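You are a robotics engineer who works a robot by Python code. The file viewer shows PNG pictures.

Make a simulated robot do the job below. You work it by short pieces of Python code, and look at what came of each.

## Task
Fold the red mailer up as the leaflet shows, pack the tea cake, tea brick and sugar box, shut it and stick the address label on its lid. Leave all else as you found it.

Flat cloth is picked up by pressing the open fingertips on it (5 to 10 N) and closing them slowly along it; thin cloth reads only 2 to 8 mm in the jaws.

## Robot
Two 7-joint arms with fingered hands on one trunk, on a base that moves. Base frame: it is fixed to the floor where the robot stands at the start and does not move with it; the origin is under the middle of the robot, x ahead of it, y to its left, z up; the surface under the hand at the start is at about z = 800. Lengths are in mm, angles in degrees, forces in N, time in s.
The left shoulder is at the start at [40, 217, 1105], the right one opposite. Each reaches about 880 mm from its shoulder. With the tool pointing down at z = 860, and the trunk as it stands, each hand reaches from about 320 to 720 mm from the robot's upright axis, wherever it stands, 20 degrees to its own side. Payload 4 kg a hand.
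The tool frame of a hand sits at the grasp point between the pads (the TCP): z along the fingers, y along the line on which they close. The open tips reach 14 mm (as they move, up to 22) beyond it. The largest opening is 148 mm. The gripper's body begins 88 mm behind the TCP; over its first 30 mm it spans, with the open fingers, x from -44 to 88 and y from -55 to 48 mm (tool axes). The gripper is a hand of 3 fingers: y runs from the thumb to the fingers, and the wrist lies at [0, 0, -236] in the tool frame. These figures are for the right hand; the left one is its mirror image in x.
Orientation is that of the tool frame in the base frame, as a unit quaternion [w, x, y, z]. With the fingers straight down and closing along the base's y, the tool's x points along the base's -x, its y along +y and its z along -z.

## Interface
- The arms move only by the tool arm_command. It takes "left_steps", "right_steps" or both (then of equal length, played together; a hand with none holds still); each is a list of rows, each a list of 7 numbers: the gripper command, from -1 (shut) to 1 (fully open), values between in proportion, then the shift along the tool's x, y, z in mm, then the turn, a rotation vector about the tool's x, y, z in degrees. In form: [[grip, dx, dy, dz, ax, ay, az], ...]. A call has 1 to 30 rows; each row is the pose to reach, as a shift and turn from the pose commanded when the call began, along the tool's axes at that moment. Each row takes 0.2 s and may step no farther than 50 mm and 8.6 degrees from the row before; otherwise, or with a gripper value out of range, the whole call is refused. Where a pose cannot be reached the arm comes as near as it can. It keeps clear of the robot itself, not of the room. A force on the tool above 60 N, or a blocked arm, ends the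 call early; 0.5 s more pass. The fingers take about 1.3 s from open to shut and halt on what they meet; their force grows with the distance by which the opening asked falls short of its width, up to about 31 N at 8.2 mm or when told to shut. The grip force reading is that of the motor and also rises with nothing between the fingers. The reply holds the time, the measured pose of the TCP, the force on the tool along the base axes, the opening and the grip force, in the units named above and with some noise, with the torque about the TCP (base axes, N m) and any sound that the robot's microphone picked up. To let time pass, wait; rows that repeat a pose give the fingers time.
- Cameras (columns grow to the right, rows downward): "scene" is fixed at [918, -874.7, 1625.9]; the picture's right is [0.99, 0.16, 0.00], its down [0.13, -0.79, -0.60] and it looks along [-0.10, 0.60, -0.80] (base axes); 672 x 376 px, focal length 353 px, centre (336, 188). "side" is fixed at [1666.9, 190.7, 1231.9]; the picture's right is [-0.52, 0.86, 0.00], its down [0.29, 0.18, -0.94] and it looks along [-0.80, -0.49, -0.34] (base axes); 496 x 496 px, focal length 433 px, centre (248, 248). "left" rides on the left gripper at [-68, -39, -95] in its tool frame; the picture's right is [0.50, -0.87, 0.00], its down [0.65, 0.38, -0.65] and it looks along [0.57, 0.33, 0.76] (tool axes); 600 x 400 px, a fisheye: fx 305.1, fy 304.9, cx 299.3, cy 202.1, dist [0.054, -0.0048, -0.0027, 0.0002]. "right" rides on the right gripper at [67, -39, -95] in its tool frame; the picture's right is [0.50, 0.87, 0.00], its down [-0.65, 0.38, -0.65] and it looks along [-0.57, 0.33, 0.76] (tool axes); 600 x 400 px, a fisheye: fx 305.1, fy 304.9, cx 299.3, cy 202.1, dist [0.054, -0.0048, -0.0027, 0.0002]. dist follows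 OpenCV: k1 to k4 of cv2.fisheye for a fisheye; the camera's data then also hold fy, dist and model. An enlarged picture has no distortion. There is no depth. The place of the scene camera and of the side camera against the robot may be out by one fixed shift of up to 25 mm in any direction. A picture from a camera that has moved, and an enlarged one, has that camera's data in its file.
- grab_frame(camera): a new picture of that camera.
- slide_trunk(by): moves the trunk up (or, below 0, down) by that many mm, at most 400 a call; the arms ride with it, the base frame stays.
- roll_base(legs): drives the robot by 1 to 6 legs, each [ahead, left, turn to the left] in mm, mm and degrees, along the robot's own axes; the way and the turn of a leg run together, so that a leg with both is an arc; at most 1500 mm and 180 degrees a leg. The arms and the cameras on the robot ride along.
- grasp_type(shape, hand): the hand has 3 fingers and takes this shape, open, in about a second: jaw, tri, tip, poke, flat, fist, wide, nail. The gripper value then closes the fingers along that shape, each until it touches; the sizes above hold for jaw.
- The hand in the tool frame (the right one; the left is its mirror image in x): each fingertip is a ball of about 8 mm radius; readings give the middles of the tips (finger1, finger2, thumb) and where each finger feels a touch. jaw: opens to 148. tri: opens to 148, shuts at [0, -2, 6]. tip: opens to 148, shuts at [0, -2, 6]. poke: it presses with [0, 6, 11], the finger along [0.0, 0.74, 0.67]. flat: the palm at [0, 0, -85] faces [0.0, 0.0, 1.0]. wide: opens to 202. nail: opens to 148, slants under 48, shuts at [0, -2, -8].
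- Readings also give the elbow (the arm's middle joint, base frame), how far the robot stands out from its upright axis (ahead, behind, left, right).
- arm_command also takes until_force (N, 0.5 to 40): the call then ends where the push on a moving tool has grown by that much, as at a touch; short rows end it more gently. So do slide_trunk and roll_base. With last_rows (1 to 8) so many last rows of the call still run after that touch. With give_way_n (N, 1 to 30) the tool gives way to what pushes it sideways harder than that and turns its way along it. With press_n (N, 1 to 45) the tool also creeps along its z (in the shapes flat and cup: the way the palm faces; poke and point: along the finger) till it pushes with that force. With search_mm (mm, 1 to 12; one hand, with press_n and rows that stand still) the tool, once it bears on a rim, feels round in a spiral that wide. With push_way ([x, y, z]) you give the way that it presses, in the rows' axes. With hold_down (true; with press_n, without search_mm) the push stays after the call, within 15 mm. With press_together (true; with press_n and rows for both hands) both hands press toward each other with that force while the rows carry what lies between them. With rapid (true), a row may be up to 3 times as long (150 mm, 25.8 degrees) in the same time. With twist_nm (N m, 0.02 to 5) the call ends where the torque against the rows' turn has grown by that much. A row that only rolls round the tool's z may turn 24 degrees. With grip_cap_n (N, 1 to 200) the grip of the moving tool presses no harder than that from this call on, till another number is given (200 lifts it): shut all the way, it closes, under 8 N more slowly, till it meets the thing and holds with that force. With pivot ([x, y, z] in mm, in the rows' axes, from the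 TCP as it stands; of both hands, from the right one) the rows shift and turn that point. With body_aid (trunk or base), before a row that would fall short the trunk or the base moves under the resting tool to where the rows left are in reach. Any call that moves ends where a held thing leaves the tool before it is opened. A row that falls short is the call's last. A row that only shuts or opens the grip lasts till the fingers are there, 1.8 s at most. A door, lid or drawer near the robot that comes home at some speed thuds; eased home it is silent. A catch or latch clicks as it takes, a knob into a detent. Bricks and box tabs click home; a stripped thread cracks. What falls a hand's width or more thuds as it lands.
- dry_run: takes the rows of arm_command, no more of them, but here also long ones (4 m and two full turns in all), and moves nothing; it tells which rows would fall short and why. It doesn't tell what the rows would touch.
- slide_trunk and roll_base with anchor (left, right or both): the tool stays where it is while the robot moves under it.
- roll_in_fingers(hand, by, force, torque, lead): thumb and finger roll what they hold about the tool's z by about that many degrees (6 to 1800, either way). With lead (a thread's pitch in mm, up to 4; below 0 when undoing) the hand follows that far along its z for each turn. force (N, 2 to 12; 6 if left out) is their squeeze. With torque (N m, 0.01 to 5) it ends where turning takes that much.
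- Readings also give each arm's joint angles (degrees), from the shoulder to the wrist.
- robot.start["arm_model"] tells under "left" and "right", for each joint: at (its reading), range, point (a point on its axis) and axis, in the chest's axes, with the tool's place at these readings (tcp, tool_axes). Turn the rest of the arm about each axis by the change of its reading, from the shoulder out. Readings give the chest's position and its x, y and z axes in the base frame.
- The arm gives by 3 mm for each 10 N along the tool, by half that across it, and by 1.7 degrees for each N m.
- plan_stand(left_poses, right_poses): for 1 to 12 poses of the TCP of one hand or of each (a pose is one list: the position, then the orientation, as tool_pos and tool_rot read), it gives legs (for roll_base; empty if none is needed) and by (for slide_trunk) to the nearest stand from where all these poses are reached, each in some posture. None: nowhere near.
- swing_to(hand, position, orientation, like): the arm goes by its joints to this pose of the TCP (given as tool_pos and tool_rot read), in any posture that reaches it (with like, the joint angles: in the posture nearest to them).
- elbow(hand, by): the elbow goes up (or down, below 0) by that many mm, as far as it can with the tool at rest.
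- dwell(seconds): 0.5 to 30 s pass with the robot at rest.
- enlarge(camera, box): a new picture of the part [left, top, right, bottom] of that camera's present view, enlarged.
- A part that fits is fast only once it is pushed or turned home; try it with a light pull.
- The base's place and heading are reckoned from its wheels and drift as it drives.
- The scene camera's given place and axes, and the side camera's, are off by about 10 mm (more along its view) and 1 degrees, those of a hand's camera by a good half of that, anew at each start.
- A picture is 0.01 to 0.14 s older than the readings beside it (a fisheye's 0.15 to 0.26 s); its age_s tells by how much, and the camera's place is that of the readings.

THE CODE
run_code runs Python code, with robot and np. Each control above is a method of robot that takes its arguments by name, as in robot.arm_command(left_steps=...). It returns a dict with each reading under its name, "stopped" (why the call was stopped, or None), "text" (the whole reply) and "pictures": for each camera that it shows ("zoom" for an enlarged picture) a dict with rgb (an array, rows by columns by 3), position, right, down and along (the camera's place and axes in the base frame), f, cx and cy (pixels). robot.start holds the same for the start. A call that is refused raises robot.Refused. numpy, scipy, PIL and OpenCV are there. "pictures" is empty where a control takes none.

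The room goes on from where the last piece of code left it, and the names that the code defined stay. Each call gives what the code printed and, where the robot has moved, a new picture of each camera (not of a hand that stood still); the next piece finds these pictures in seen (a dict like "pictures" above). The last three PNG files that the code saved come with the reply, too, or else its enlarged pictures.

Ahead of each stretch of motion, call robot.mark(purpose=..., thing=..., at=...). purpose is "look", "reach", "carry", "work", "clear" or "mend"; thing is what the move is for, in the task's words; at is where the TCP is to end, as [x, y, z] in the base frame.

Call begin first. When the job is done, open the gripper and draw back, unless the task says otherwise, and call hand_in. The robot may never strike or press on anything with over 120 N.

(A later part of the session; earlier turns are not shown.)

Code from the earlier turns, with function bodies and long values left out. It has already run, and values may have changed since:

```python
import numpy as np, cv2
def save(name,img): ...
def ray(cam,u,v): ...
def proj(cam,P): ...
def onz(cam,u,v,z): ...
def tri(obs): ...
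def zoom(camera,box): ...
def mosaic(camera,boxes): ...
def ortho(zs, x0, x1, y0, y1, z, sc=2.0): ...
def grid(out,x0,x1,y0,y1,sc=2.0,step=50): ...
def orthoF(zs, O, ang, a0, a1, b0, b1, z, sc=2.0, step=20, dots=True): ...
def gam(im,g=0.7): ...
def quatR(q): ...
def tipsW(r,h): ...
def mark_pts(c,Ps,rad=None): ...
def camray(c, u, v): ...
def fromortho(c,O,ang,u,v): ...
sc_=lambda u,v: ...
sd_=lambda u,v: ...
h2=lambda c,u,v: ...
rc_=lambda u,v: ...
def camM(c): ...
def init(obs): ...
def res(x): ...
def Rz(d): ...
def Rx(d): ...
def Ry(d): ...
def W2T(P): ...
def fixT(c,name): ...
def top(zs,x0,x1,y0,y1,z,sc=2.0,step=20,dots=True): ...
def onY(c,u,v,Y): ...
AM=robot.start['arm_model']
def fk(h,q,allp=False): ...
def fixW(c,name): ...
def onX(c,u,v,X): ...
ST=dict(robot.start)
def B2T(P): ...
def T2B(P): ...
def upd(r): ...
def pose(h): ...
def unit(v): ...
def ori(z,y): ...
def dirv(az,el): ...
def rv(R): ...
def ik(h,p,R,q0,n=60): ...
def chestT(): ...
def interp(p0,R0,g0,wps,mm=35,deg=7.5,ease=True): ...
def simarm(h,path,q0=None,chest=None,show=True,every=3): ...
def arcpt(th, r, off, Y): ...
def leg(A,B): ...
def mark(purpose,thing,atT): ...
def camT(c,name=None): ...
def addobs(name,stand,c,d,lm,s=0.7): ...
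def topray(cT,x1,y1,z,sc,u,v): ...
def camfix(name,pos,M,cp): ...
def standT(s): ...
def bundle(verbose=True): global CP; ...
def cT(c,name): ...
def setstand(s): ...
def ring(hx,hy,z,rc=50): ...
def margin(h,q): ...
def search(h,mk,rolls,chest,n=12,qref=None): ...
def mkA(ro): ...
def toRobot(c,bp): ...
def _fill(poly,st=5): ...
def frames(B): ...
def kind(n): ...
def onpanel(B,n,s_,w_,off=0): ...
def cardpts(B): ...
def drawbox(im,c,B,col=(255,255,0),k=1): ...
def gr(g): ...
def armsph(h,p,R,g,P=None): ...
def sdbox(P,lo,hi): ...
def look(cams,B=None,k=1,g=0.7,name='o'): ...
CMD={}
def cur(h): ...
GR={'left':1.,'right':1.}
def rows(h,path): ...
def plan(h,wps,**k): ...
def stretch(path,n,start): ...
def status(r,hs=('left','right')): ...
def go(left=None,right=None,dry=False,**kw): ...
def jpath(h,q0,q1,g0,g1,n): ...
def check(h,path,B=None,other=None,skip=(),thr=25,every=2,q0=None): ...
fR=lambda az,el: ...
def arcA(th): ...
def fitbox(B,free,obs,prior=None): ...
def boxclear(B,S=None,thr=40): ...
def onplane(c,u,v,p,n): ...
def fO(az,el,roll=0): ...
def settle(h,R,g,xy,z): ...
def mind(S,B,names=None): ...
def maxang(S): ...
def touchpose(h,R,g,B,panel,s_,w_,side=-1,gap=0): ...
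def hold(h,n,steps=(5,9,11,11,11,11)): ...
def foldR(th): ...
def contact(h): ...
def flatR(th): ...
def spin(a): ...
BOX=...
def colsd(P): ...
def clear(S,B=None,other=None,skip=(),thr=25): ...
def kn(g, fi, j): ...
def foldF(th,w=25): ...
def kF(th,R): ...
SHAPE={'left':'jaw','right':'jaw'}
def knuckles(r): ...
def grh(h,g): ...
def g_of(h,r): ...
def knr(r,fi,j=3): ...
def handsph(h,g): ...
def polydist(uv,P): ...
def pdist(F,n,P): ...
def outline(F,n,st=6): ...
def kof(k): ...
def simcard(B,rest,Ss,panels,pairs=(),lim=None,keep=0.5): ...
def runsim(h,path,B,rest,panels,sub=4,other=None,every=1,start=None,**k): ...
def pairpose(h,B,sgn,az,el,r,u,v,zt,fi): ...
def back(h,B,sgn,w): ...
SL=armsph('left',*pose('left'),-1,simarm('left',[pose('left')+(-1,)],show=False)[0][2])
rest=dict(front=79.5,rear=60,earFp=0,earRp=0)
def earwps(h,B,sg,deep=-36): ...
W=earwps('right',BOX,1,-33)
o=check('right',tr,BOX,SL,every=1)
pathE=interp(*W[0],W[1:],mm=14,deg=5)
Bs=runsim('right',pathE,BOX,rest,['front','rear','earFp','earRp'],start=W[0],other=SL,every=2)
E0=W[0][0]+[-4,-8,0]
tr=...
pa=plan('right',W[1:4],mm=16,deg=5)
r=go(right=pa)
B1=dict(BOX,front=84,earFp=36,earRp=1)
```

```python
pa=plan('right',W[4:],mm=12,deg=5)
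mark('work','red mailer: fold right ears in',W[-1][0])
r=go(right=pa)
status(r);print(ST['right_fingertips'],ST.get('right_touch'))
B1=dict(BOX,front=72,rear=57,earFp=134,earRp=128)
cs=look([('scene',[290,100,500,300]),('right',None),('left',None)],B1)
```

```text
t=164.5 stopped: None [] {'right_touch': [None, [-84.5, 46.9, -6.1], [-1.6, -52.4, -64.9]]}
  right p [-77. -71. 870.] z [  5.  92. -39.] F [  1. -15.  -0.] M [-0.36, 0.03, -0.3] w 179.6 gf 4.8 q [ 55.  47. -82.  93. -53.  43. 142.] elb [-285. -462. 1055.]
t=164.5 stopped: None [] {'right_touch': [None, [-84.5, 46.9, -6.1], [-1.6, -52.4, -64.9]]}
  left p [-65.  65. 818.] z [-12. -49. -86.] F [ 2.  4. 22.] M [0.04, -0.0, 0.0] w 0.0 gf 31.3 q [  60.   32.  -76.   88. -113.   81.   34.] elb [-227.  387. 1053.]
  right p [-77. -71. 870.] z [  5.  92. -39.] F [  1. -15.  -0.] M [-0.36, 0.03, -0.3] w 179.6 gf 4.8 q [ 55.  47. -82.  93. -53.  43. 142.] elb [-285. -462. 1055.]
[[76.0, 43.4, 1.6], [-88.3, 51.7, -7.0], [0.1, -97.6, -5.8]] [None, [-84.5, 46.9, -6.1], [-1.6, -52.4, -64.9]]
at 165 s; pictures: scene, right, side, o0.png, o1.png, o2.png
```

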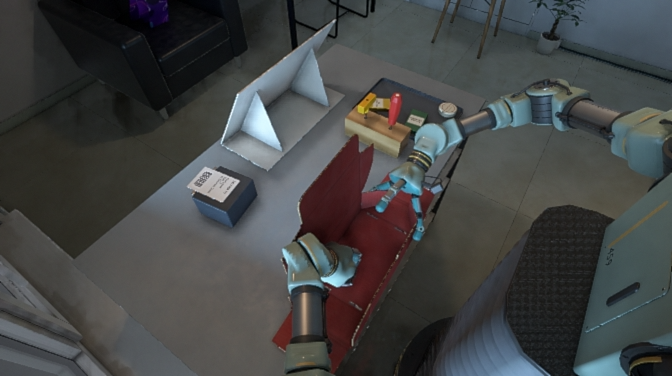

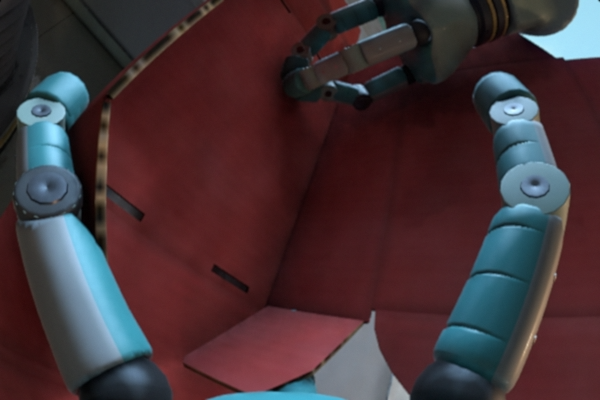

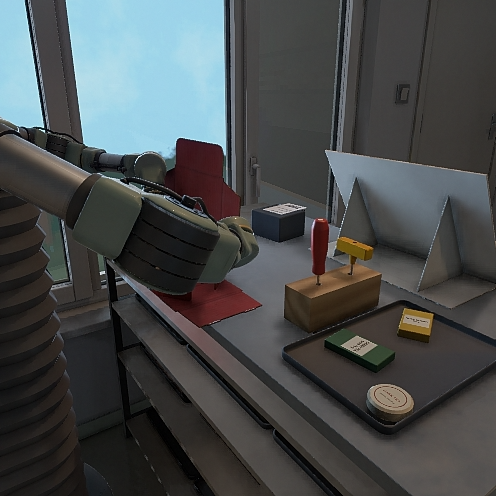

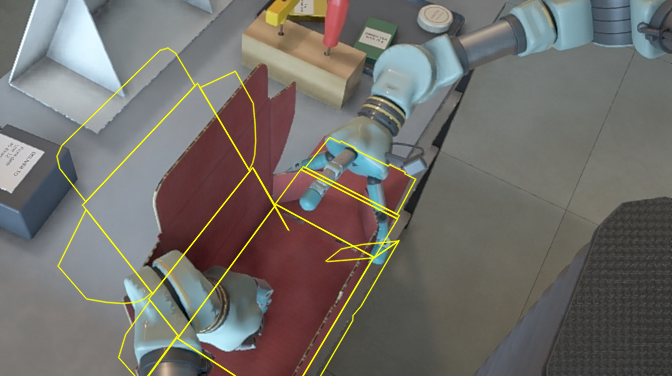

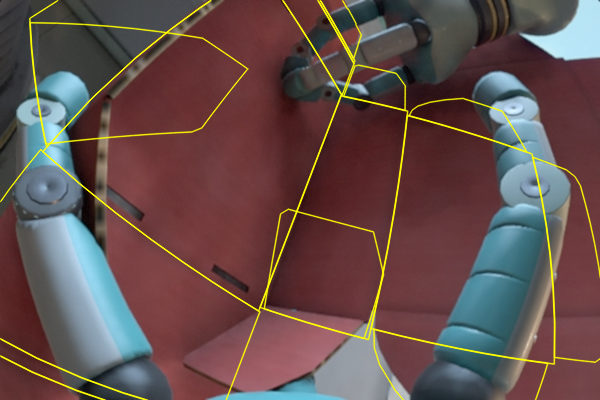

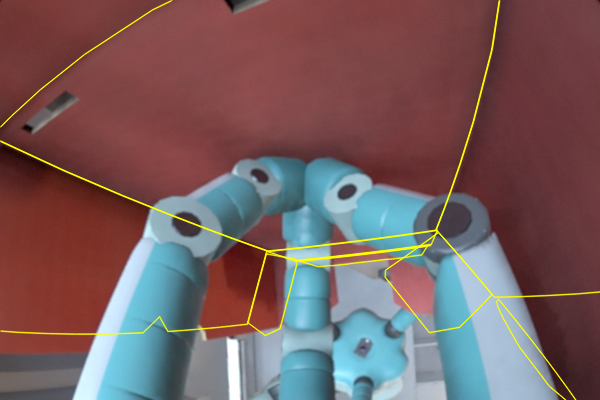

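```python
print(r['text'])
cs=look([('scene',[320,110,460,290]),('right',None),('side',[120,130,280,340])],None,k=2)
```

```text
clock: 164.5
left_tool_pos: [852.8, -494.8, 817.8]
left_tool_rot: [-0.059, 0.778, 0.57, 0.256]
left_wrist_force: [-3.3, -3.1, 22.3]
left_still pressing with: 22
left_wrist_torque: [-0.03, 0.02, 0.0]
left_width: 0.0
left_gripper_force: 31.3
left_shape: jaw
left_fingertips: [[-4.2, 3.0, 5.2], [6.4, 3.4, 7.2], [0.2, -4.8, 3.8]]
left_joint angles: [60.4, 32.1, -75.6, 87.5, -112.8, 80.8, 33.9]
left_elbow: [849.1, -855.4, 1053.5]
right_tool_pos: [925.6, -379.5, 869.9]
right_tool_rot: [-0.535, -0.588, 0.59, -0.142]
right_wrist_force: [5.8, 13.5, -0.4]
right_wrist_torque: [0.31, -0.19, -0.3]
right_width: 179.6
right_gripper_force: 4.8
right_shape: wide
right_fingertips: [[76.0, 43.4, 1.6], [-88.3, 51.7, -7.0], [0.1, -97.6, -5.8]]
right_touch: [-, [-84.5, 46.9, -6.1], [-1.6, -52.4, -64.9]]
right_joint angles: [55.4, 46.9, -82.1, 92.8, -52.6, 43.3, 141.7]
right_elbow: [1290.3, -128.0, 1054.6]
right joints allow a turn about the tool's z of: [100.0, -320.0]
trunk travel left (down, up): [-375.0, 131.0]
robot x, y, heading: [1317.5, -659.8, 152.8]
stands out: [577.0, 276.0, 459.0, 537.0]
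chest position: [1315.2, -657.1, 1204.0]
chest axes: [[-0.8894, 0.4571, -0.0025], [-0.4571, -0.8894, 0.0019], [-0.0013, 0.0028, 1.0]]
at 165 s; pictures: o0.png, o1.png, o2.png
```

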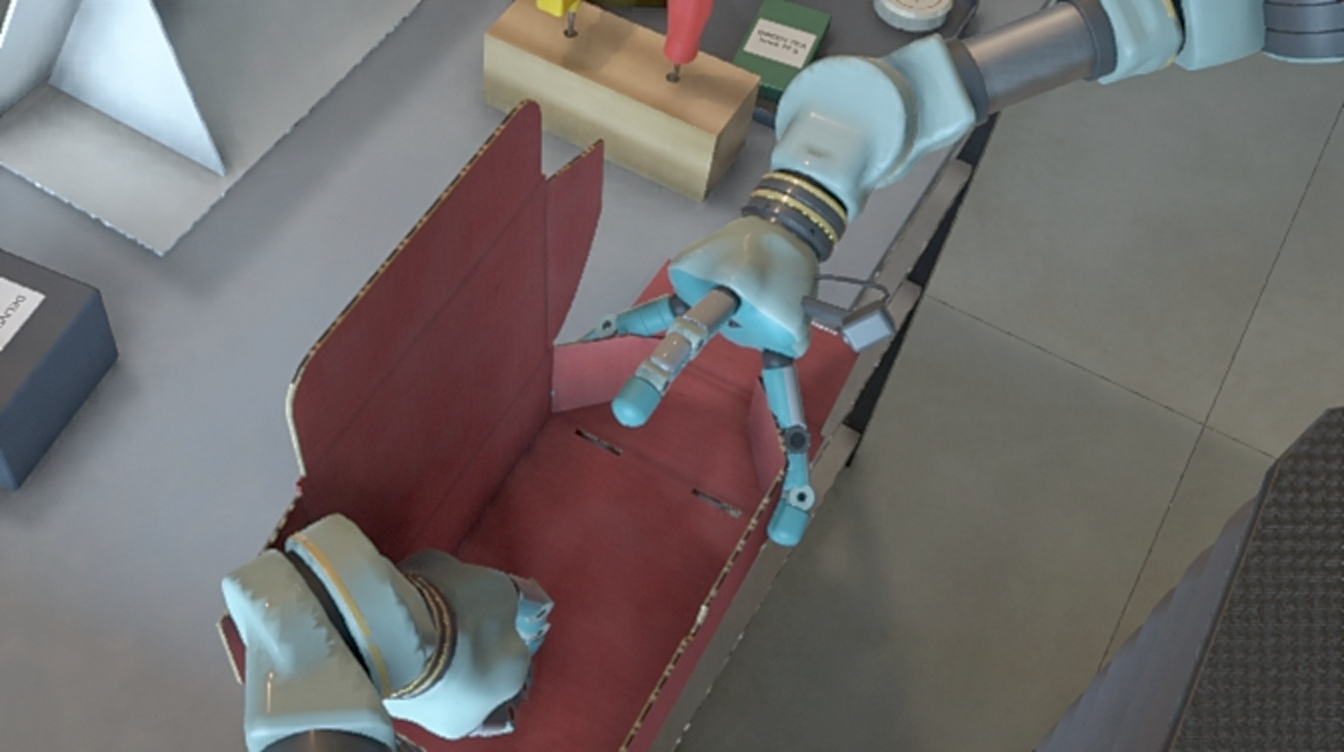

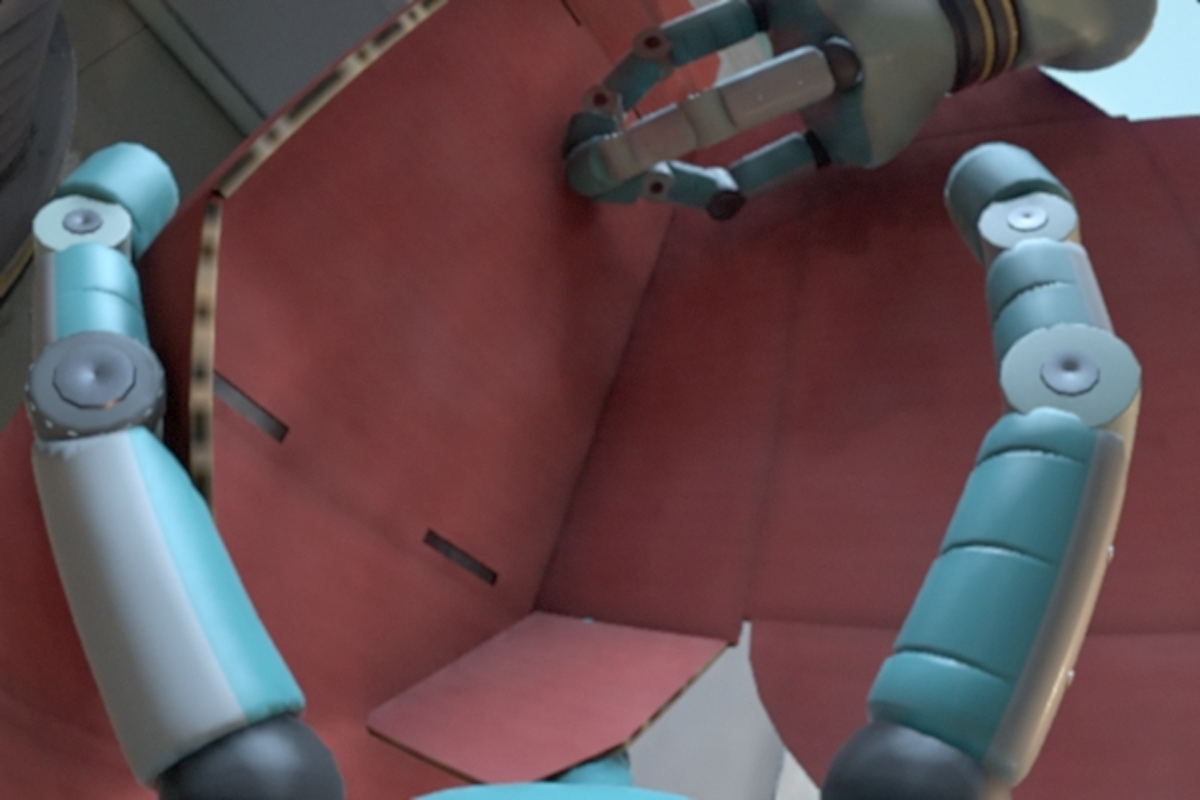

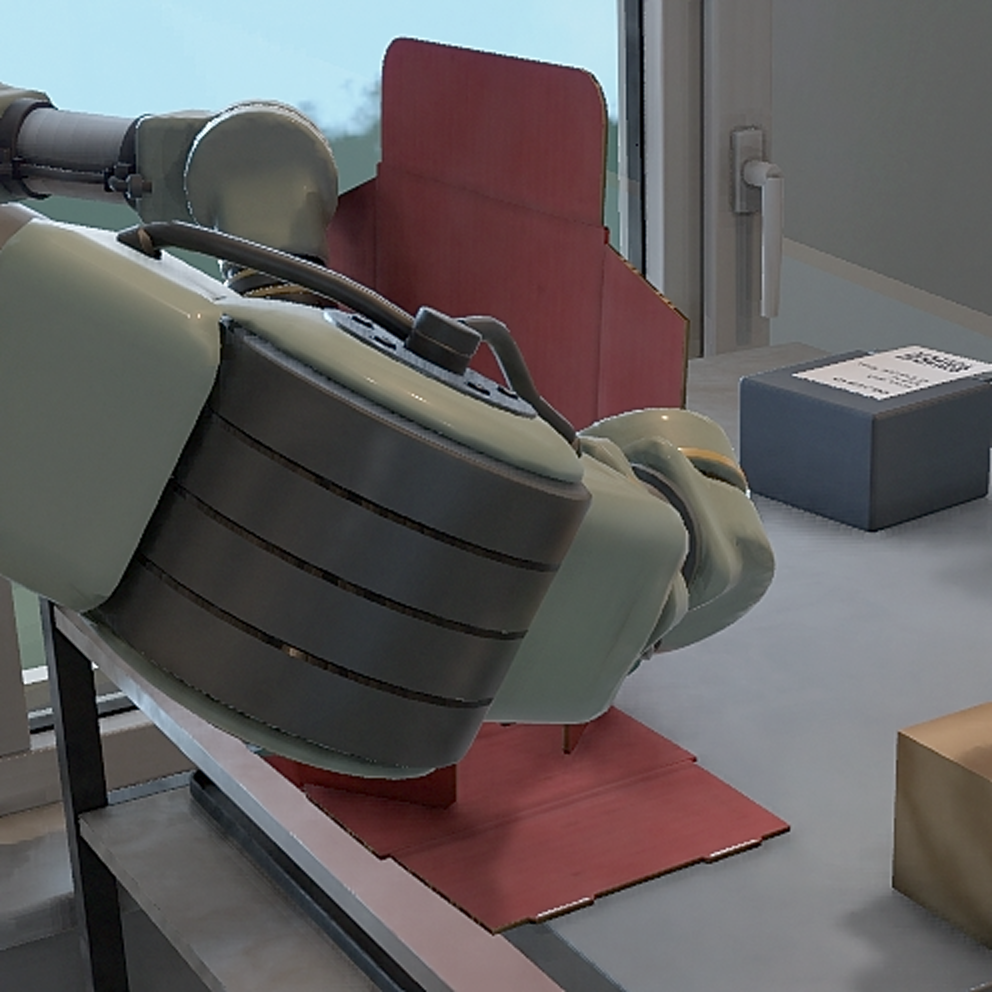

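```python
sc_c,rc,sd_c=cs
obs=[(rc,218/2,197/2,'earFp',0,72),(rc,538/2,613/2,'earRp',0,3,1.5),(rc,733/2,643/2,'earRp',0,72,1.5),(rc,370/2,727/2,'earRp',73,4,1.5),
(rc,425/2,533/2,'base',-27,115.7,1.5),(rc,495/2,577/2,'base',-56,115.7,1.5),(rc,285/2,432/2,'base',27,115.7,1.5),
(sd_c,455/2,806/2,'earFp',73,3),(sd_c,567/2,754/2,'earRp',73,3),(sd_c,492/2,933/2,'innerp',72.5,72.5),(sd_c,790/2,829/2,'innerp',72.5,-72.5),(sd_c,608/2,232/2,'lid',152,111.3),
(sc_c,603/2,141/2,'dustp',65,123),(sc_c,548/2,178/2,'lid',152,111.3)]
np.set_printoptions(precision=1)
B2=fitbox(dict(BOX,front=92,rear=90,earFp=40,earRp=45),['x','y','yaw','front','rear','earFp','earRp','lid'],obs)
cs=look([('scene',[320,110,460,290]),('right',None),('side',[120,130,280,340])],B2,k=1)
```

```text
{'x': np.float64(-76.8), 'y': np.float64(21.3), 'yaw': np.float64(181.1), 'front': np.float64(92.4), 'rear': np.float64(84.2), 'earFp': np.float64(38.1), 'earRp': np.float64(44.2), 'lid': np.float64(3.9)} res [0.2 1.2 1.1 1.1 2.  0.8 0.6 0.5 1.2 0.3 0.5 0.9 0.5 0.9]
at 165 s; pictures: o0.png, o1.png, o2.png
```

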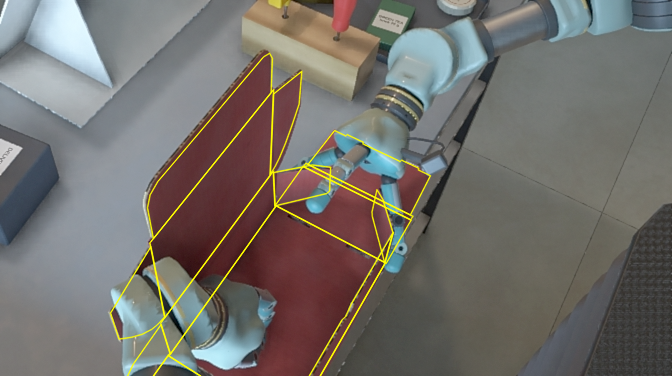

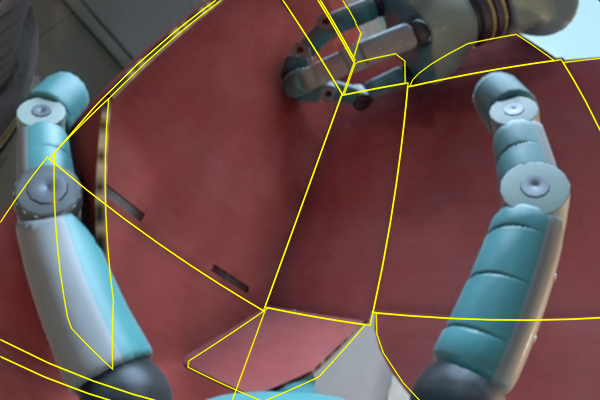

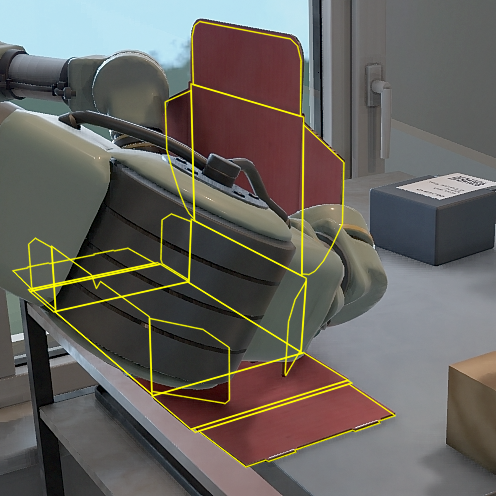

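```python
BOX=dict(B2,lid=0)
tgt=pairpose('right',BOX,1,89,-16,60,-53,36,846,2)
print(tgt[0],cur('right')[0])
pa=plan('right',[(tgt[0],tgt[1],g_of('right',55))],mm=14,deg=5)
mark('mend','red mailer: right ears',tgt[0])
r=go(right=pa)
print(ST['right_fingertips'],ST.get('right_touch'),ST['right_width'],ST['right_gripper_force'])
cs=look([('scene',[320,110,460,290]),('right',None)],None,k=1)
```

```text
[ -74.9 -133.   876.5] [-78.5 -63.4 871. ]
t=166.3 stopped: None [] {'right_touch': [None, [-60.6, 32.6, 12.2], [-2.5, -72.7, 10.3]]}
  right p [ -74.9 -132.7  875.6] z [  1.  96. -27.] F [-0.2  0.2  0.4] M [-0.03, 0.02, 0.04] w 143.8 gf 5.3 q [ 50.  50. -75.  83. -46.  62. 121.] elb [-312. -480. 1044.]
[[61.1, 35.4, 8.0], [-64.9, 36.6, 7.5], [-0.7, -77.9, 6.9]] [None, [-60.6, 32.6, 12.2], [-2.5, -72.7, 10.3]] 143.8 5.3
at 167 s; pictures: scene, right, side, o0.png, o1.png
```

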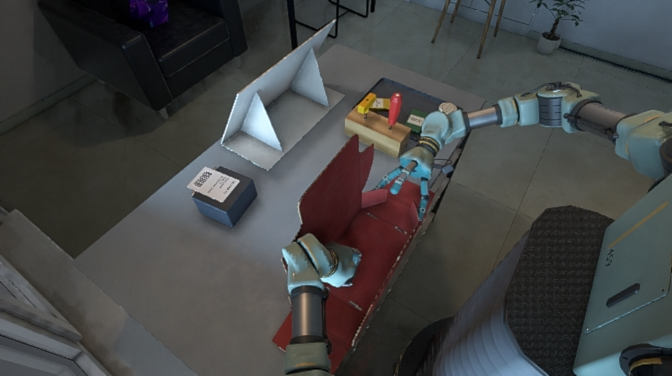

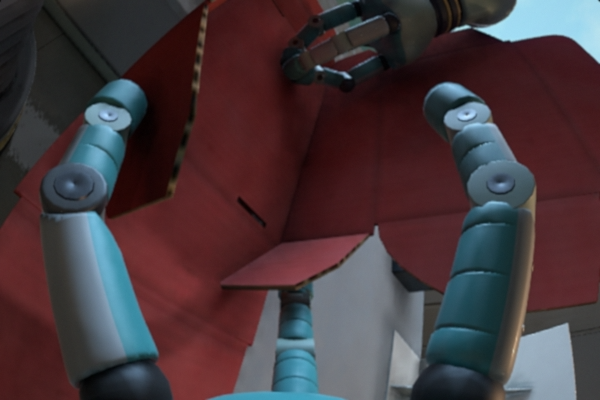

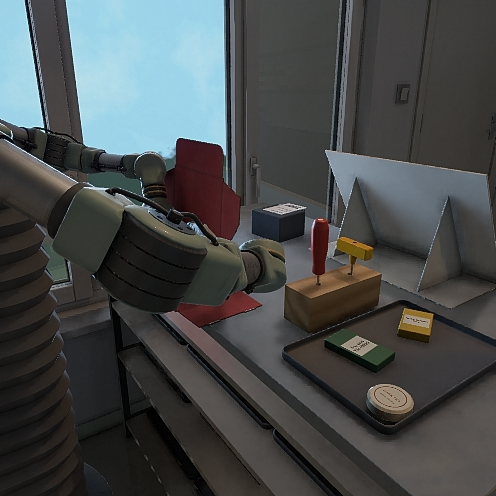

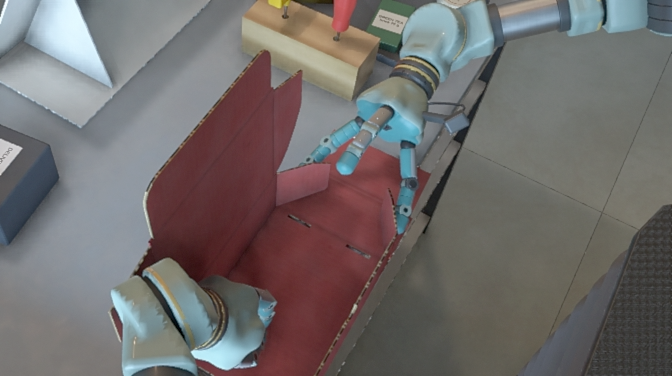

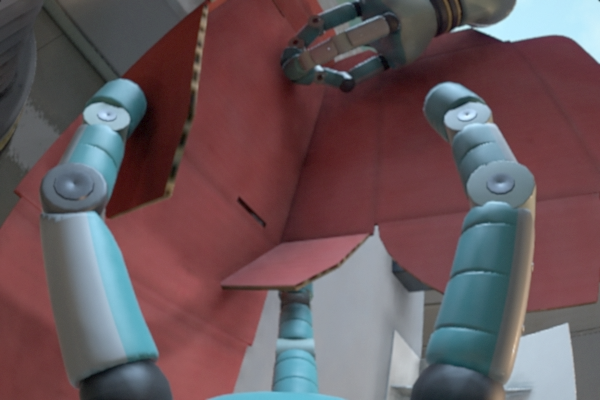

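```python
p,R,g_=cur('right')
mark('work','red mailer: fold right ears in',p)
r=go(right=[(p,R,g_of('right',48))])
print(ST['right_fingertips'],ST.get('right_touch'),ST['right_width'],ST['right_gripper_force'])
print(r['text'])
```

```text
t=167.9 stopped: None [] {'right_touch': [None, [-51.2, 27.0, 11.1], [-1.0, -61.4, 10.8]]}
  right p [ -74.7 -132.9  875.8] z [  2.  96. -27.] F [-0.2 -1.7 -1.2] M [-0.02, 0.02, 0.0] w 113.5 gf 4.9 q [ 50.  50. -75.  83. -46.  62. 121.] elb [-313. -481. 1045.]
[[49.7, 29.2, 6.9], [-55.1, 31.1, 7.2], [0.2, -64.6, 7.0]] [None, [-51.2, 27.0, 11.1], [-1.0, -61.4, 10.8]] 113.5 4.9
clock: 167.9
left_tool_pos: [852.9, -494.8, 817.8]
left_tool_rot: [-0.059, 0.779, 0.569, 0.258]
left_wrist_force: [-1.1, -2.9, 22.0]
left_mean force: [-2.55, -2.42, 22.14]
left_still pressing with: 22
left_wrist_torque: [0.02, -0.01, -0.02]
left_width: 0.0
left_gripper_force: 30.8
left_shape: jaw
left_fingertips: [[-4.2, 3.0, 5.2], [6.4, 3.4, 7.2], [0.2, -4.8, 3.8]]
left_joint angles: [60.4, 32.0, -75.6, 87.4, -112.8, 80.7, 34.0]
left_elbow: [851.9, -854.9, 1051.0]
right_tool_pos: [952.3, -323.8, 875.8]
right_tool_rot: [0.58, 0.573, -0.556, 0.165]
right_wrist_force: [0.9, 1.4, -1.2]
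right_mean force: [0.66, 1.01, 0.02]
right_wrist_torque: [0.01, -0.03, 0.0]
right_width: 113.5
right_gripper_force: 4.9
right_shape: wide
right_fingertips: [[49.7, 29.2, 6.9], [-55.1, 31.1, 7.2], [0.2, -64.6, 7.0]]
right_touch: [-, [-51.2, 27.0, 11.1], [-1.0, -61.4, 10.8]]
right_joint angles: [49.8, 50.3, -75.0, 83.1, -45.8, 61.7, 121.0]
right_elbow: [1324.4, -124.2, 1044.8]
right joints allow a turn about the tool's z of: [100.0, -300.0]
trunk travel left (down, up): [-375.0, 131.0]
robot x, y, heading: [1317.4, -659.9, 152.8]
stands out: [569.0, 276.0, 460.0, 552.0]
chest position: [1314.0, -658.8, 1202.8]
chest axes: [[-0.8895, 0.457, -0.0025], [-0.457, -0.8895, 0.0006], [-0.0019, 0.0017, 1.0]]
at 168 s; pictures: scene, right, side
```

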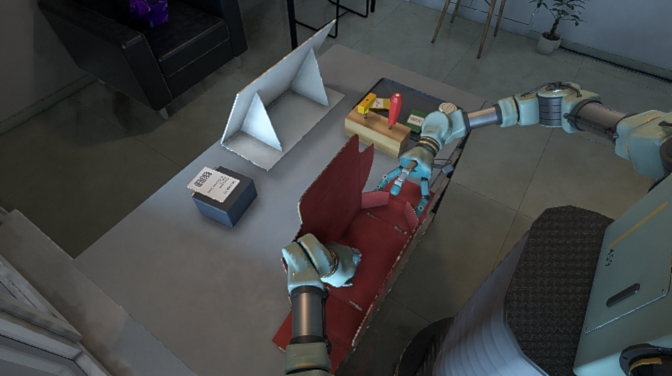

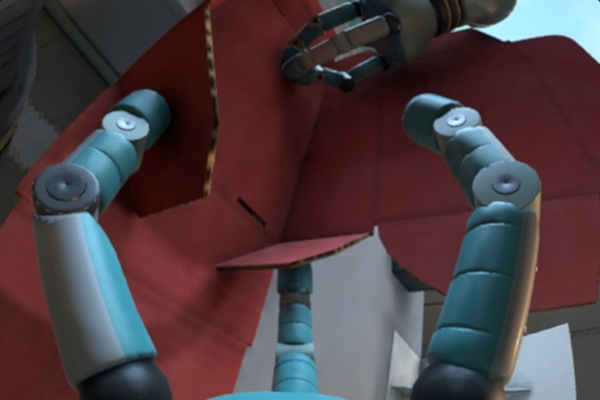

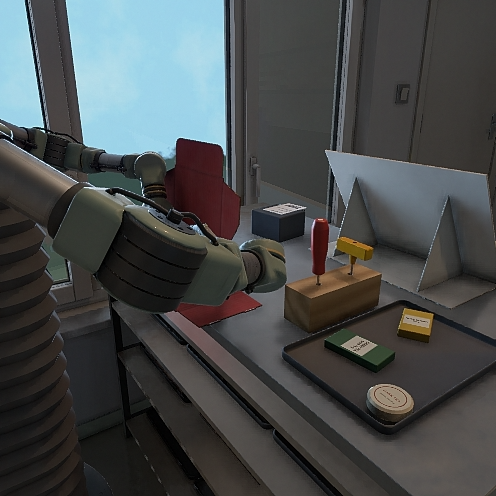

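```python
a=pairpose('right',BOX,1,89,-18,48,-41,24,846,2)
b=pairpose('right',BOX,1,89,-22,47,-40,-10,846,2)
c=pairpose('right',BOX,1,89,-22,48,-41,-31,846,2)
st=cur('right')
pa=stretch([a],7,st)+interp(*a,[b,c],mm=11,deg=5)
pa=[(p,R,g_of('right',47)) for p,R,_ in pa]
Bs=runsim('right',pa[6:],dict(BOX,front=88,rear=82,earFp=55,earRp=58),dict(front=80,rear=75,earFp=20,earRp=20),['front','rear','earFp','earRp'],start=a,other=SL,every=2)
mark('work','red mailer: fold right ears in',c[0])
r=go(right=pa)
print(ST['right_fingertips'],ST.get('right_touch'),ST['right_width'],ST['right_gripper_force'])
cs=look([('scene',[320,110,460,290]),('right',None),('left',None)],Bs[-1],k=1)
```

```text
0 [ -74. -121.  871.] r47 {'front': 75, 'rear': 81, 'earFp': 74, 'earRp': 69} earFp/tipT(53,33,-1) earRp/tip2(50,38,-1)
2 [ -74. -106.  870.] r47 {'front': 81, 'rear': 76, 'earFp': 90, 'earRp': 86} earFp/tipT(44,37,-1) earRp/tip2(47,34,-1)
4 [-74. -87. 870.] r47 {'front': 76, 'rear': 72, 'earFp': 111, 'earRp': 108} earFp/tipT(47,33,-1) earRp/tip2(48,30,-1)
6 [-74. -69. 870.] r47 {'front': 73, 'rear': 69, 'earFp': 129, 'earRp': 126} earFp/tipT(55,31,-1) earRp/tip2(55,28,-1)
7 [-75. -65. 871.] r47 {'front': 73, 'rear': 69, 'earFp': 131, 'earRp': 129} earFp/tipT(57,31,-1) earRp/tip2(57,28,-1)
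t=171.5 stopped: None [] {'right_touch': [None, [-37.9, 27.0, 15.2], [4.3, -49.9, 13.2]]}
  right p [-74.8 -65.5 872.2] z [  1.  93. -37.] F [ 1.  -1.7  0.4] M [-0.03, -0.0, 0.01] w 75.2 gf 0.1 q [ 55.  46. -81.  90. -52.  47. 138.] elb [-282. -455. 1050.]
[[39.5, 22.0, 6.5], [-39.2, 22.6, 6.2], [-0.3, -45.4, 6.8]] [None, [-37.9, 27.0, 15.2], [4.3, -49.9, 13.2]] 75.2 0.1
at 171 s; pictures: scene, right, side, o0.png, o1.png, o2.png
```

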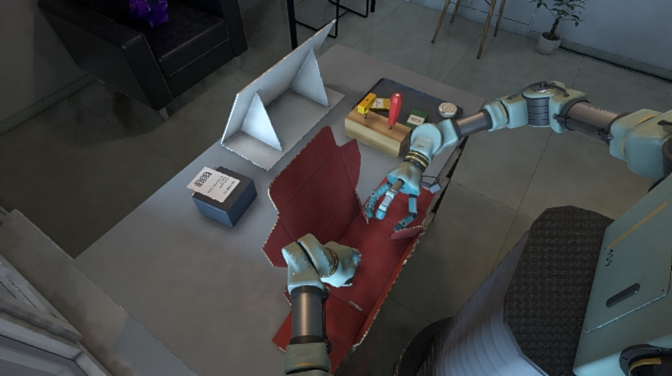

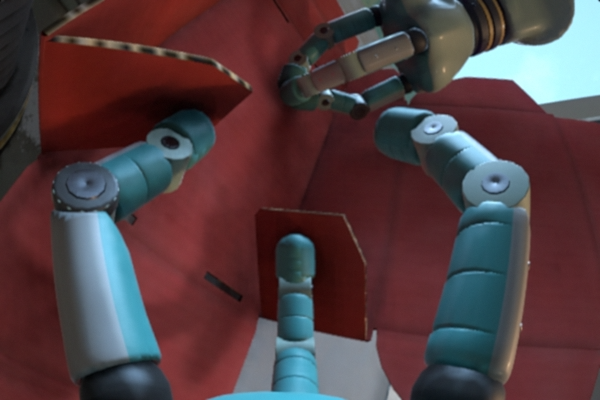

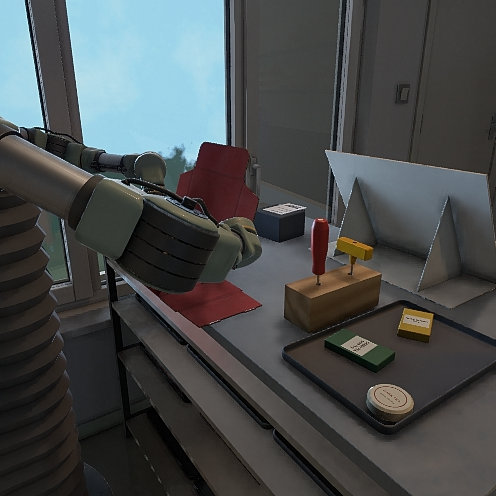

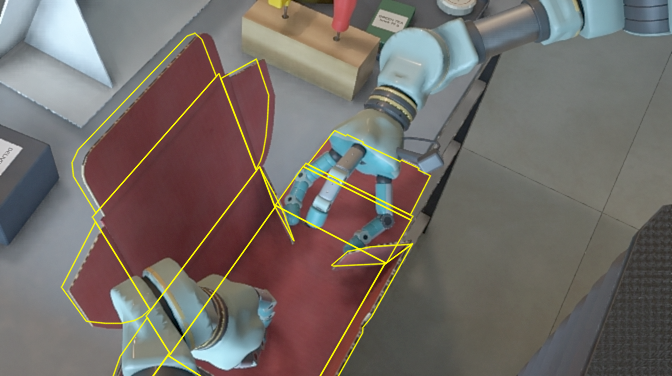

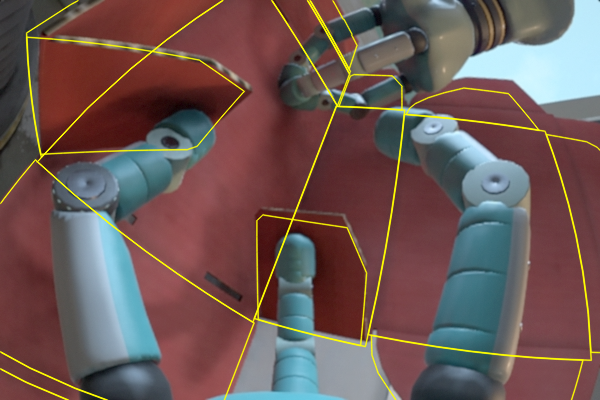

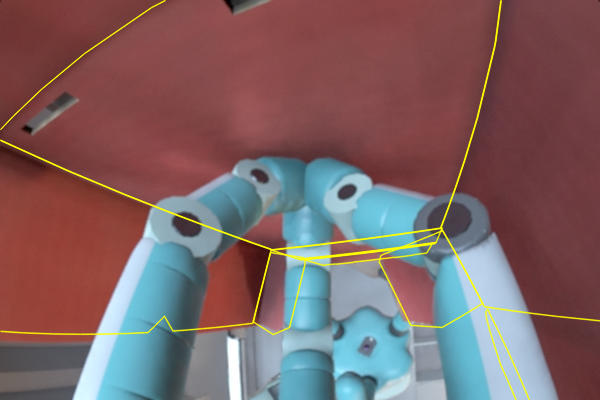

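```python
rc=cs[1]
obs=[(rc,42,35,'earFp',0,72),(rc,41,152,'earFp',0,3),(rc,252,89,'earFp',74,56),(rc,208,59,'earFp',50,69),(rc,258,317,'earRp',0,3),(rc,369,341,'earRp',0,72),(rc,257,211,'earRp',73,4),(rc,343,212,'earRp',74,56),(rc,366,262,'earRp',50,69),
(rc,206,273,'base',-27,115.7,1.5),(rc,242,298,'base',-56,115.7,1.5),(cs[0],222,77,'lid',152,111.3),(cs[0],262,59,'dustp',65,123)]
B2=fitbox(Bs[-1],['x','y','yaw','front','rear','earFp','earRp'],obs)
```

```text
{'x': np.float64(-76.3), 'y': np.float64(24.3), 'yaw': np.float64(181.3), 'front': np.float64(73.9), 'rear': np.float64(71.8), 'earFp': np.float64(132.3), 'earRp': np.float64(131.1)} res [0.7 2.3 1.5 0.4 1.9 4.5 1.3 3.3 0.9 0.9 2.3 2.6 3. ]
at 171 s; pictures: none, as the robot has not moved
```

```python
r=upd(robot.dwell(seconds=14));status(r)
print(ST['right_mean force'],ST['left_mean force'])
```

```text
t=185.5 stopped: None [] {'right_touch': [None, [-37.6, 27.6, 15.2], [5.1, -50.7, 13.8]]}
  left p [-65.1  64.7 817.8] z [-12. -50. -86.] F [ 2.1  3.7 21.2] M [-0.01, -0.04, 0.01] w 0.0 gf 30.6 q [  60.   32.  -76.   88. -113.   81.   34.] elb [-230.  385. 1051.]
  right p [-74.9 -65.4 872.3] z [  1.  93. -37.] F [ 0.7 -0.5  1. ] M [-0.02, -0.01, -0.01] w 75.2 gf 0.8 q [ 55.  46. -81.  90. -52.  47. 138.] elb [-282. -455. 1050.]
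[0.36, 0.87, 0.31] [-2.31, -2.31, 21.89]
at 185 s; pictures: scene, side
```

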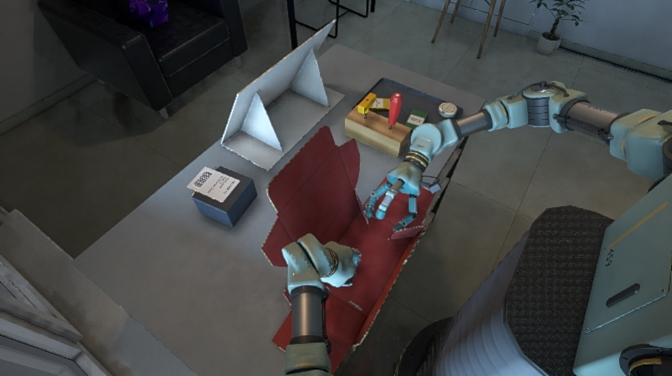

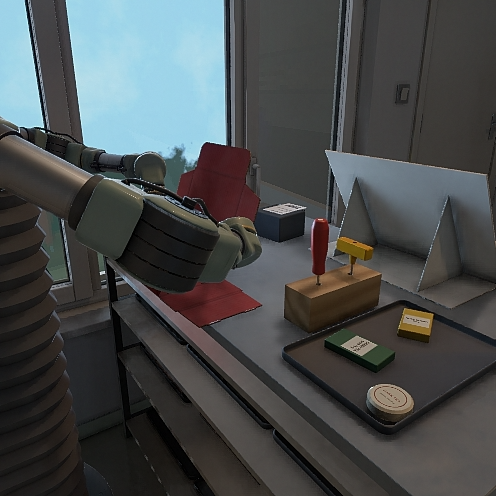

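```python
BOX=dict(BOX,x=-77,y=22.5,yaw=181.0,front=78,rear=73,earFp=77,earRp=77)
SL=armsph('left',*pose('left'),-1,simarm('left',[pose('left')+(-1,)],show=False)[0][2])
def bpt(B,sg,u,v,z):
    """u toward the rear, v outside the side crease, z above the card's mid-plane"""
    return onpanel(B,'base',-u,sg*(121.7+v),z)
def inner_pt(th,psi,d,off=9.5):
    t=np.radians(th);t1=t+np.radians(psi/2);t2=t+np.radians(psi);e=lambda a:np.array([np.cos(a),np.sin(a)])
    return 75*e(t)+6.7*e(t1)+d*e(t2)+off*e(t2-np.pi/2)
def outer_pt(th,d,off=9.5):
    t=np.radians(th);e=lambda a:np.array([np.cos(a),np.sin(a)]);return d*e(t)+off*e(t-np.pi/2)
def tripose(h,B,sg,lo,hi,u=0):
    """two outer tips on the line through lo=(v,z), the third tip at hi"""
    d=hi-lo;r=np.linalg.norm(d)/1.5;el=-np.degrees(np.arctan2(-d[0],d[1]))
    R=fO(B['yaw']-180+90*sg,el,60*sg);c=bpt(B,sg,u,*hi);top=int(np.argmax([(R@knr(r,i))@(bpt(B,sg,0,*hi)-bpt(B,sg,0,*lo)) for i in range(3)]))
    return c-R@knr(r,top),R,g_of(h,r)
RO=[]
for psi,d,dl in[(0,64,44),(20,63,44),(45,60,42),(70,56,40),(95,52,38),(120,48,38),(140,46,38),(160,44,36),(178,42,35)]:
    w_=tripose('right',BOX,1,outer_pt(90,dl),inner_pt(90,psi,d));RO.append(w_)
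    print(psi,w_[0],'el %.0f r %.0f'%(np.degrees(np.arctan2(w_[1][2,2],w_[1][1,2])),grh('right',w_[2])))
psis=[0,20,45,70,95,120,140,160,178]
Bl=[dict(BOX,sidep=90,s1p=a/2,s2p=a/2,earFp=90,earRp=90,front=85,rear=85) for a in psis]
np.set_printoptions(precision=0)
pre=plan('right',[RO[0]])
o=simarm('right',pre,show=False)
o=check('right',RO,Bl,SL,every=1,q0=o[-1][0])
```

```text
0 [ -74.6 -114.7  879.4] el 0 r 68
20 [ -74.7 -106.8  880.2] el -13 r 68
45 [-74.9 -98.  875.8] el -28 r 67
70 [-75.  -92.2 868.4] el -42 r 62
95 [-75.  -89.7 859.9] el -55 r 54
120 [-75.  -90.4 853.3] el -68 r 44
140 [-75.  -92.3 848.8] el -79 r 36
160 [-74.9 -95.6 844.2] el -87 r 27
178 [-74.9 -99.3 842. ] el -93 r 18
0 [ -75. -115.  879.] [ 43.  42. -69.  69. -40.  79. 103.] elb [-307. -439.  999.]  innerp/tip1:0 sidep/tip2:0 earFp/tipT:3 earRp/tip2:3 rear/tip2:17 front/tipT:17 stripp/tipT:23
1 [ -75. -107.  880.] [ 49.  46. -74.  80. -45.  64. 119.] elb [-300. -461. 1033.]  sidep/tip2:0 innerp/tip1:0 earRp/tip2:3 earFp/tipT:3 rear/tip2:16 front/tipT:16 stripp/tip2:23
2 [-75. -98. 876.] [ 61.  48. -85.  90. -57.  52. 141.] elb [-280. -469. 1077.]  innerp/tip1:0 sidep/tip2:0 earRp/tip2:3 earFp/tipT:3 front/tipT:17 rear/tip2:17 stripp/f2:24
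3 [-75. -92. 868.] [ 73.  46. -98.  96. -72.  47. 163.] elb [-252. -459. 1121.]  sidep/tip2:0 innerp/tip1:0 earRp/tip2:3 earFp/tipT:3 front/tipT:21 rear/tip2:21 stripp/th:23
4 [-75. -90. 860.] [  98.   34. -133.   99.  -57.   29.  172.] elb [-199. -403. 1227.]  innerp/tip1:0 sidep/tipT:0 earRp/tip2:3 earFp/tipT:3 stripp/th:22
5 [-75. -90. 853.] [ 107.   21. -147.   98.  -46.   27.  172.] elb [-174. -329. 1281.] E10 innerp/tip1:0 sidep/tip2:0 earRp/tip2:3 earFp/tipT:3 stripp/f2:18
6 [-75. -92. 849.] [ 107.   15. -147.   92.  -51.   38.  172.] elb [-164. -292. 1284.] E29 innerp/tip1:0 sidep/tipT:0 earRp/tip2:3 earFp/tipT:3 stripp/f2:15
7 [-75. -96. 844.] [ 106.   10. -147.   86.  -55.   48.  172.] elb [-159. -262. 1280.] E41 innerp/tip1:0 sidep/tip2:0 earRp/tip2:3 earFp/tipT:3 stripp/f2:14
8 [-75. -99. 842.] [ 105.    6. -147.   82.  -60.   56.  172.] elb [-155. -239. 1275.] E48 sidep/tipT:0 innerp/tip1:0 earRp/tip2:3 earFp/tipT:3 stripp/f2:12 base/tip1:24
at 185 s; pictures: none, as the robot has not moved
```

```python
def tipat(h,R,r,fi,P): return np.array(P,float)-R@knr(r,fi),R,g_of(h,r)
def lowpose(h,B,sg,az,el,dr,r,u,vz,ro=-60):
    """near low finger's tip at (u, v, z); dr lowers the near finger against the far one"""
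    R=fO(B['yaw']-180+az*sg,el,(ro+dr)*sg);T=[R@knr(r,i) for i in range(3)];lo=np.argsort([t[2] for t in T])[:2];fi=lo[np.argmin([T[i][0] for i in lo])]
    return tipat(h,R,r,int(fi),bpt(B,sg,u,*vz))
def toppose(h,B,sg,el,r,vz,u=0,ro=-60):
    R=fO(B['yaw']-180+90*sg,el,ro*sg);up=R@Rz(-ro*sg)[:,1];fi=int(np.argmax([(R@knr(r,i))@up for i in range(3)]))
    return tipat(h,R,r,fi,bpt(B,sg,u,*vz))
def tripose(h,B,sg,lo,hi,u=0,ro=-60):
    d=hi-lo;r=np.linalg.norm(d)/1.5;el=-np.degrees(np.arctan2(-d[0],d[1]));return toppose(h,B,sg,el,r,hi,u,ro)
def tipsB(h,B,sg,w):
    p,R,g_=w;o,ex,ey,ez=frames(B)['base'];return ' '.join('(%.0f %.0f %.0f)'%(-(t-o)@ex,sg*((t-o)@ey)-121.7,(t-o)[2]) for t in [p+R@knr(grh(h,g_),i) for i in range(3)])
h='right';sg=1;B=BOX
LI=[lowpose(h,B,sg,45,-30,-24,56,-78,(185,-8)),
    lowpose(h,B,sg,45,-30,-24,56,-65,(133,-13)),
    lowpose(h,B,sg,48,-30,-20,56,-64,outer_pt(14,134)),
    lowpose(h,B,sg,68,-27,-6,60,-60,outer_pt(30,128)),
    lowpose(h,B,sg,88,-24,0,64,-56,outer_pt(48,110)),
    lowpose(h,B,sg,90,-22,0,66,-57,outer_pt(66,78)),
    lowpose(h,B,sg,90,-23,0,66,-57,outer_pt(70,50,13)),
    toppose(h,B,sg,-25,66,outer_pt(80,146)),
    toppose(h,B,sg,-27,66,inner_pt(90,0,64))]
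ths=[0,0,14,30,48,66,70,80,90]
for w_ in LI: print(w_[0],tipsB(h,B,sg,w_))
p0,R0,g0=cur(h)
OUT=[(p0+[0,-50,0],R0,g0),(p0+[-15,-110,15],fO(80,-26,35),g_of(h,50)),(np.array([-115,-255,880.]),fO(58,-32,-40),g_of(h,54))]
pre=plan(h,OUT+[LI[0]],mm=35,deg=8)
o=check(h,pre,B,SL,every=2)
print()
o2=check(h,LI,[dict(B,sidep=t) for t in ths],SL,every=1,q0=o[-1][0])
```

```text
[-114. -296.  836.] (-78 185 -8) (-37 158 76) (-1 234 26)
[-102. -244.  831.] (-65 133 -13) (-24 106 71) (12 182 21)
[ -99. -244.  865.] (-64 132 23) (-20 108 106) (15 181 52)
[ -84. -223.  891.] (-60 116 56) (-5 91 140) (38 150 65)
[ -74. -174.  909.] (-56 81 75) (1 44 163) (55 85 75)
[ -74. -133.  902.] (-57 40 67) (0 3 159) (57 40 67)
[ -74. -121.  877.] (-57 29 43) (0 -9 134) (57 29 43)
[ -74. -167.  886.] (-57 77 52) (-0 35 142) (57 77 52)
[ -74. -144.  891.] (-57 54 57) (0 10 146) (57 54 57)
0 [-75. -87. 871.] [ 55.  47. -81.  88. -51.  51. 134.] elb [-289. -463. 1052.]  earRp/f2:-7 earFp/th:-6
2 [ -78. -142.  875.] [ 53.  54. -78.  90. -52.  53. 125.] elb [-318. -494. 1067.]  
4 [ -90. -177.  885.] [ 51.  61. -75.  98. -54.  47. 116.] elb [-353. -523. 1082.]  
6 [ -98. -201.  885.] [ 49.  66. -74. 102. -59.  43. 107.] elb [-373. -537. 1095.]  
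8 [-106. -219.  884.] [ 47.  70. -73. 107. -63.  37.  98.] elb [-393. -549. 1106.]  
10 [-112. -236.  883.] [ 44.  73. -72. 111. -66.  31.  88.] elb [-413. -557. 1114.]  
12 [-115. -252.  880.] [ 39.  76. -69. 113. -65.  24.  75.] elb [-431. -563. 1119.]  
14 [-115. -269.  872.] [ 34.  77. -67. 114. -65.  18.  61.] elb [-442. -567. 1122.]  
16 [-115. -285.  852.] [ 24.  77. -60. 112. -61.  13.  40.] elb [-454. -566. 1110.]  innerp/tip1:14
18 [-114. -296.  836.] [ 12.  74. -49. 110. -56.  11.  22.] elb [-468. -562. 1091.]  table/tip1:20 innerp/tip1:23

0 [-114. -296.  836.] [ 12.  74. -49. 110. -56.  11.  22.] elb [-468. -562. 1091.]  table/tip1:20 innerp/tip1:23
1 [-102. -244.  831.] [ 54.  71. -99. 113. -59.  -8.  40.] elb [-399. -553. 1114.]  innerp/f1:-2 table/tip1:8
2 [ -99. -244.  865.] [  60.   74. -100.  115.  -56.   -1.   40.] elb [-403. -559. 1135.]  innerp/f1:-3 table/tip1:21
3 [ -84. -223.  891.] [ 48.  68. -74. 102. -49.  37.  21.] elb [-387. -545. 1101.]  innerp/tip1:0
4 [ -74. -174.  909.] [ 57.  56. -76.  87. -54.  64.  11.] elb [-320. -504. 1085.]  innerp/tip1:0 stripp/tip1:20
5 [ -74. -133.  902.] [ 56.  52. -77.  87. -54.  62.  12.] elb [-303. -484. 1070.]  stripp/tip1:0 sidep/tipT:1 innerp/tipT:1 earRp/tipT:24 earFp/tip1:25
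6 [ -74. -121.  877.] [ 54.  49. -77.  86. -55.  60.  11.] elb [-298. -474. 1058.]  innerp/f2:-0 sidep/tip1:4 earRp/tipT:14 earFp/tip1:15 stripp/th:18 table/cam:21
7 [ -74. -167.  886.] [ 56.  54. -78.  84. -55.  66.   8.] elb [-310. -493. 1076.]  innerp/tip2:0
8 [ -74. -144.  891.] [ 58.  53. -79.  88. -58.  61.  15.] elb [-301. -488. 1080.]  innerp/tip2:0
at 185 s; pictures: none, as the robot has not moved
```

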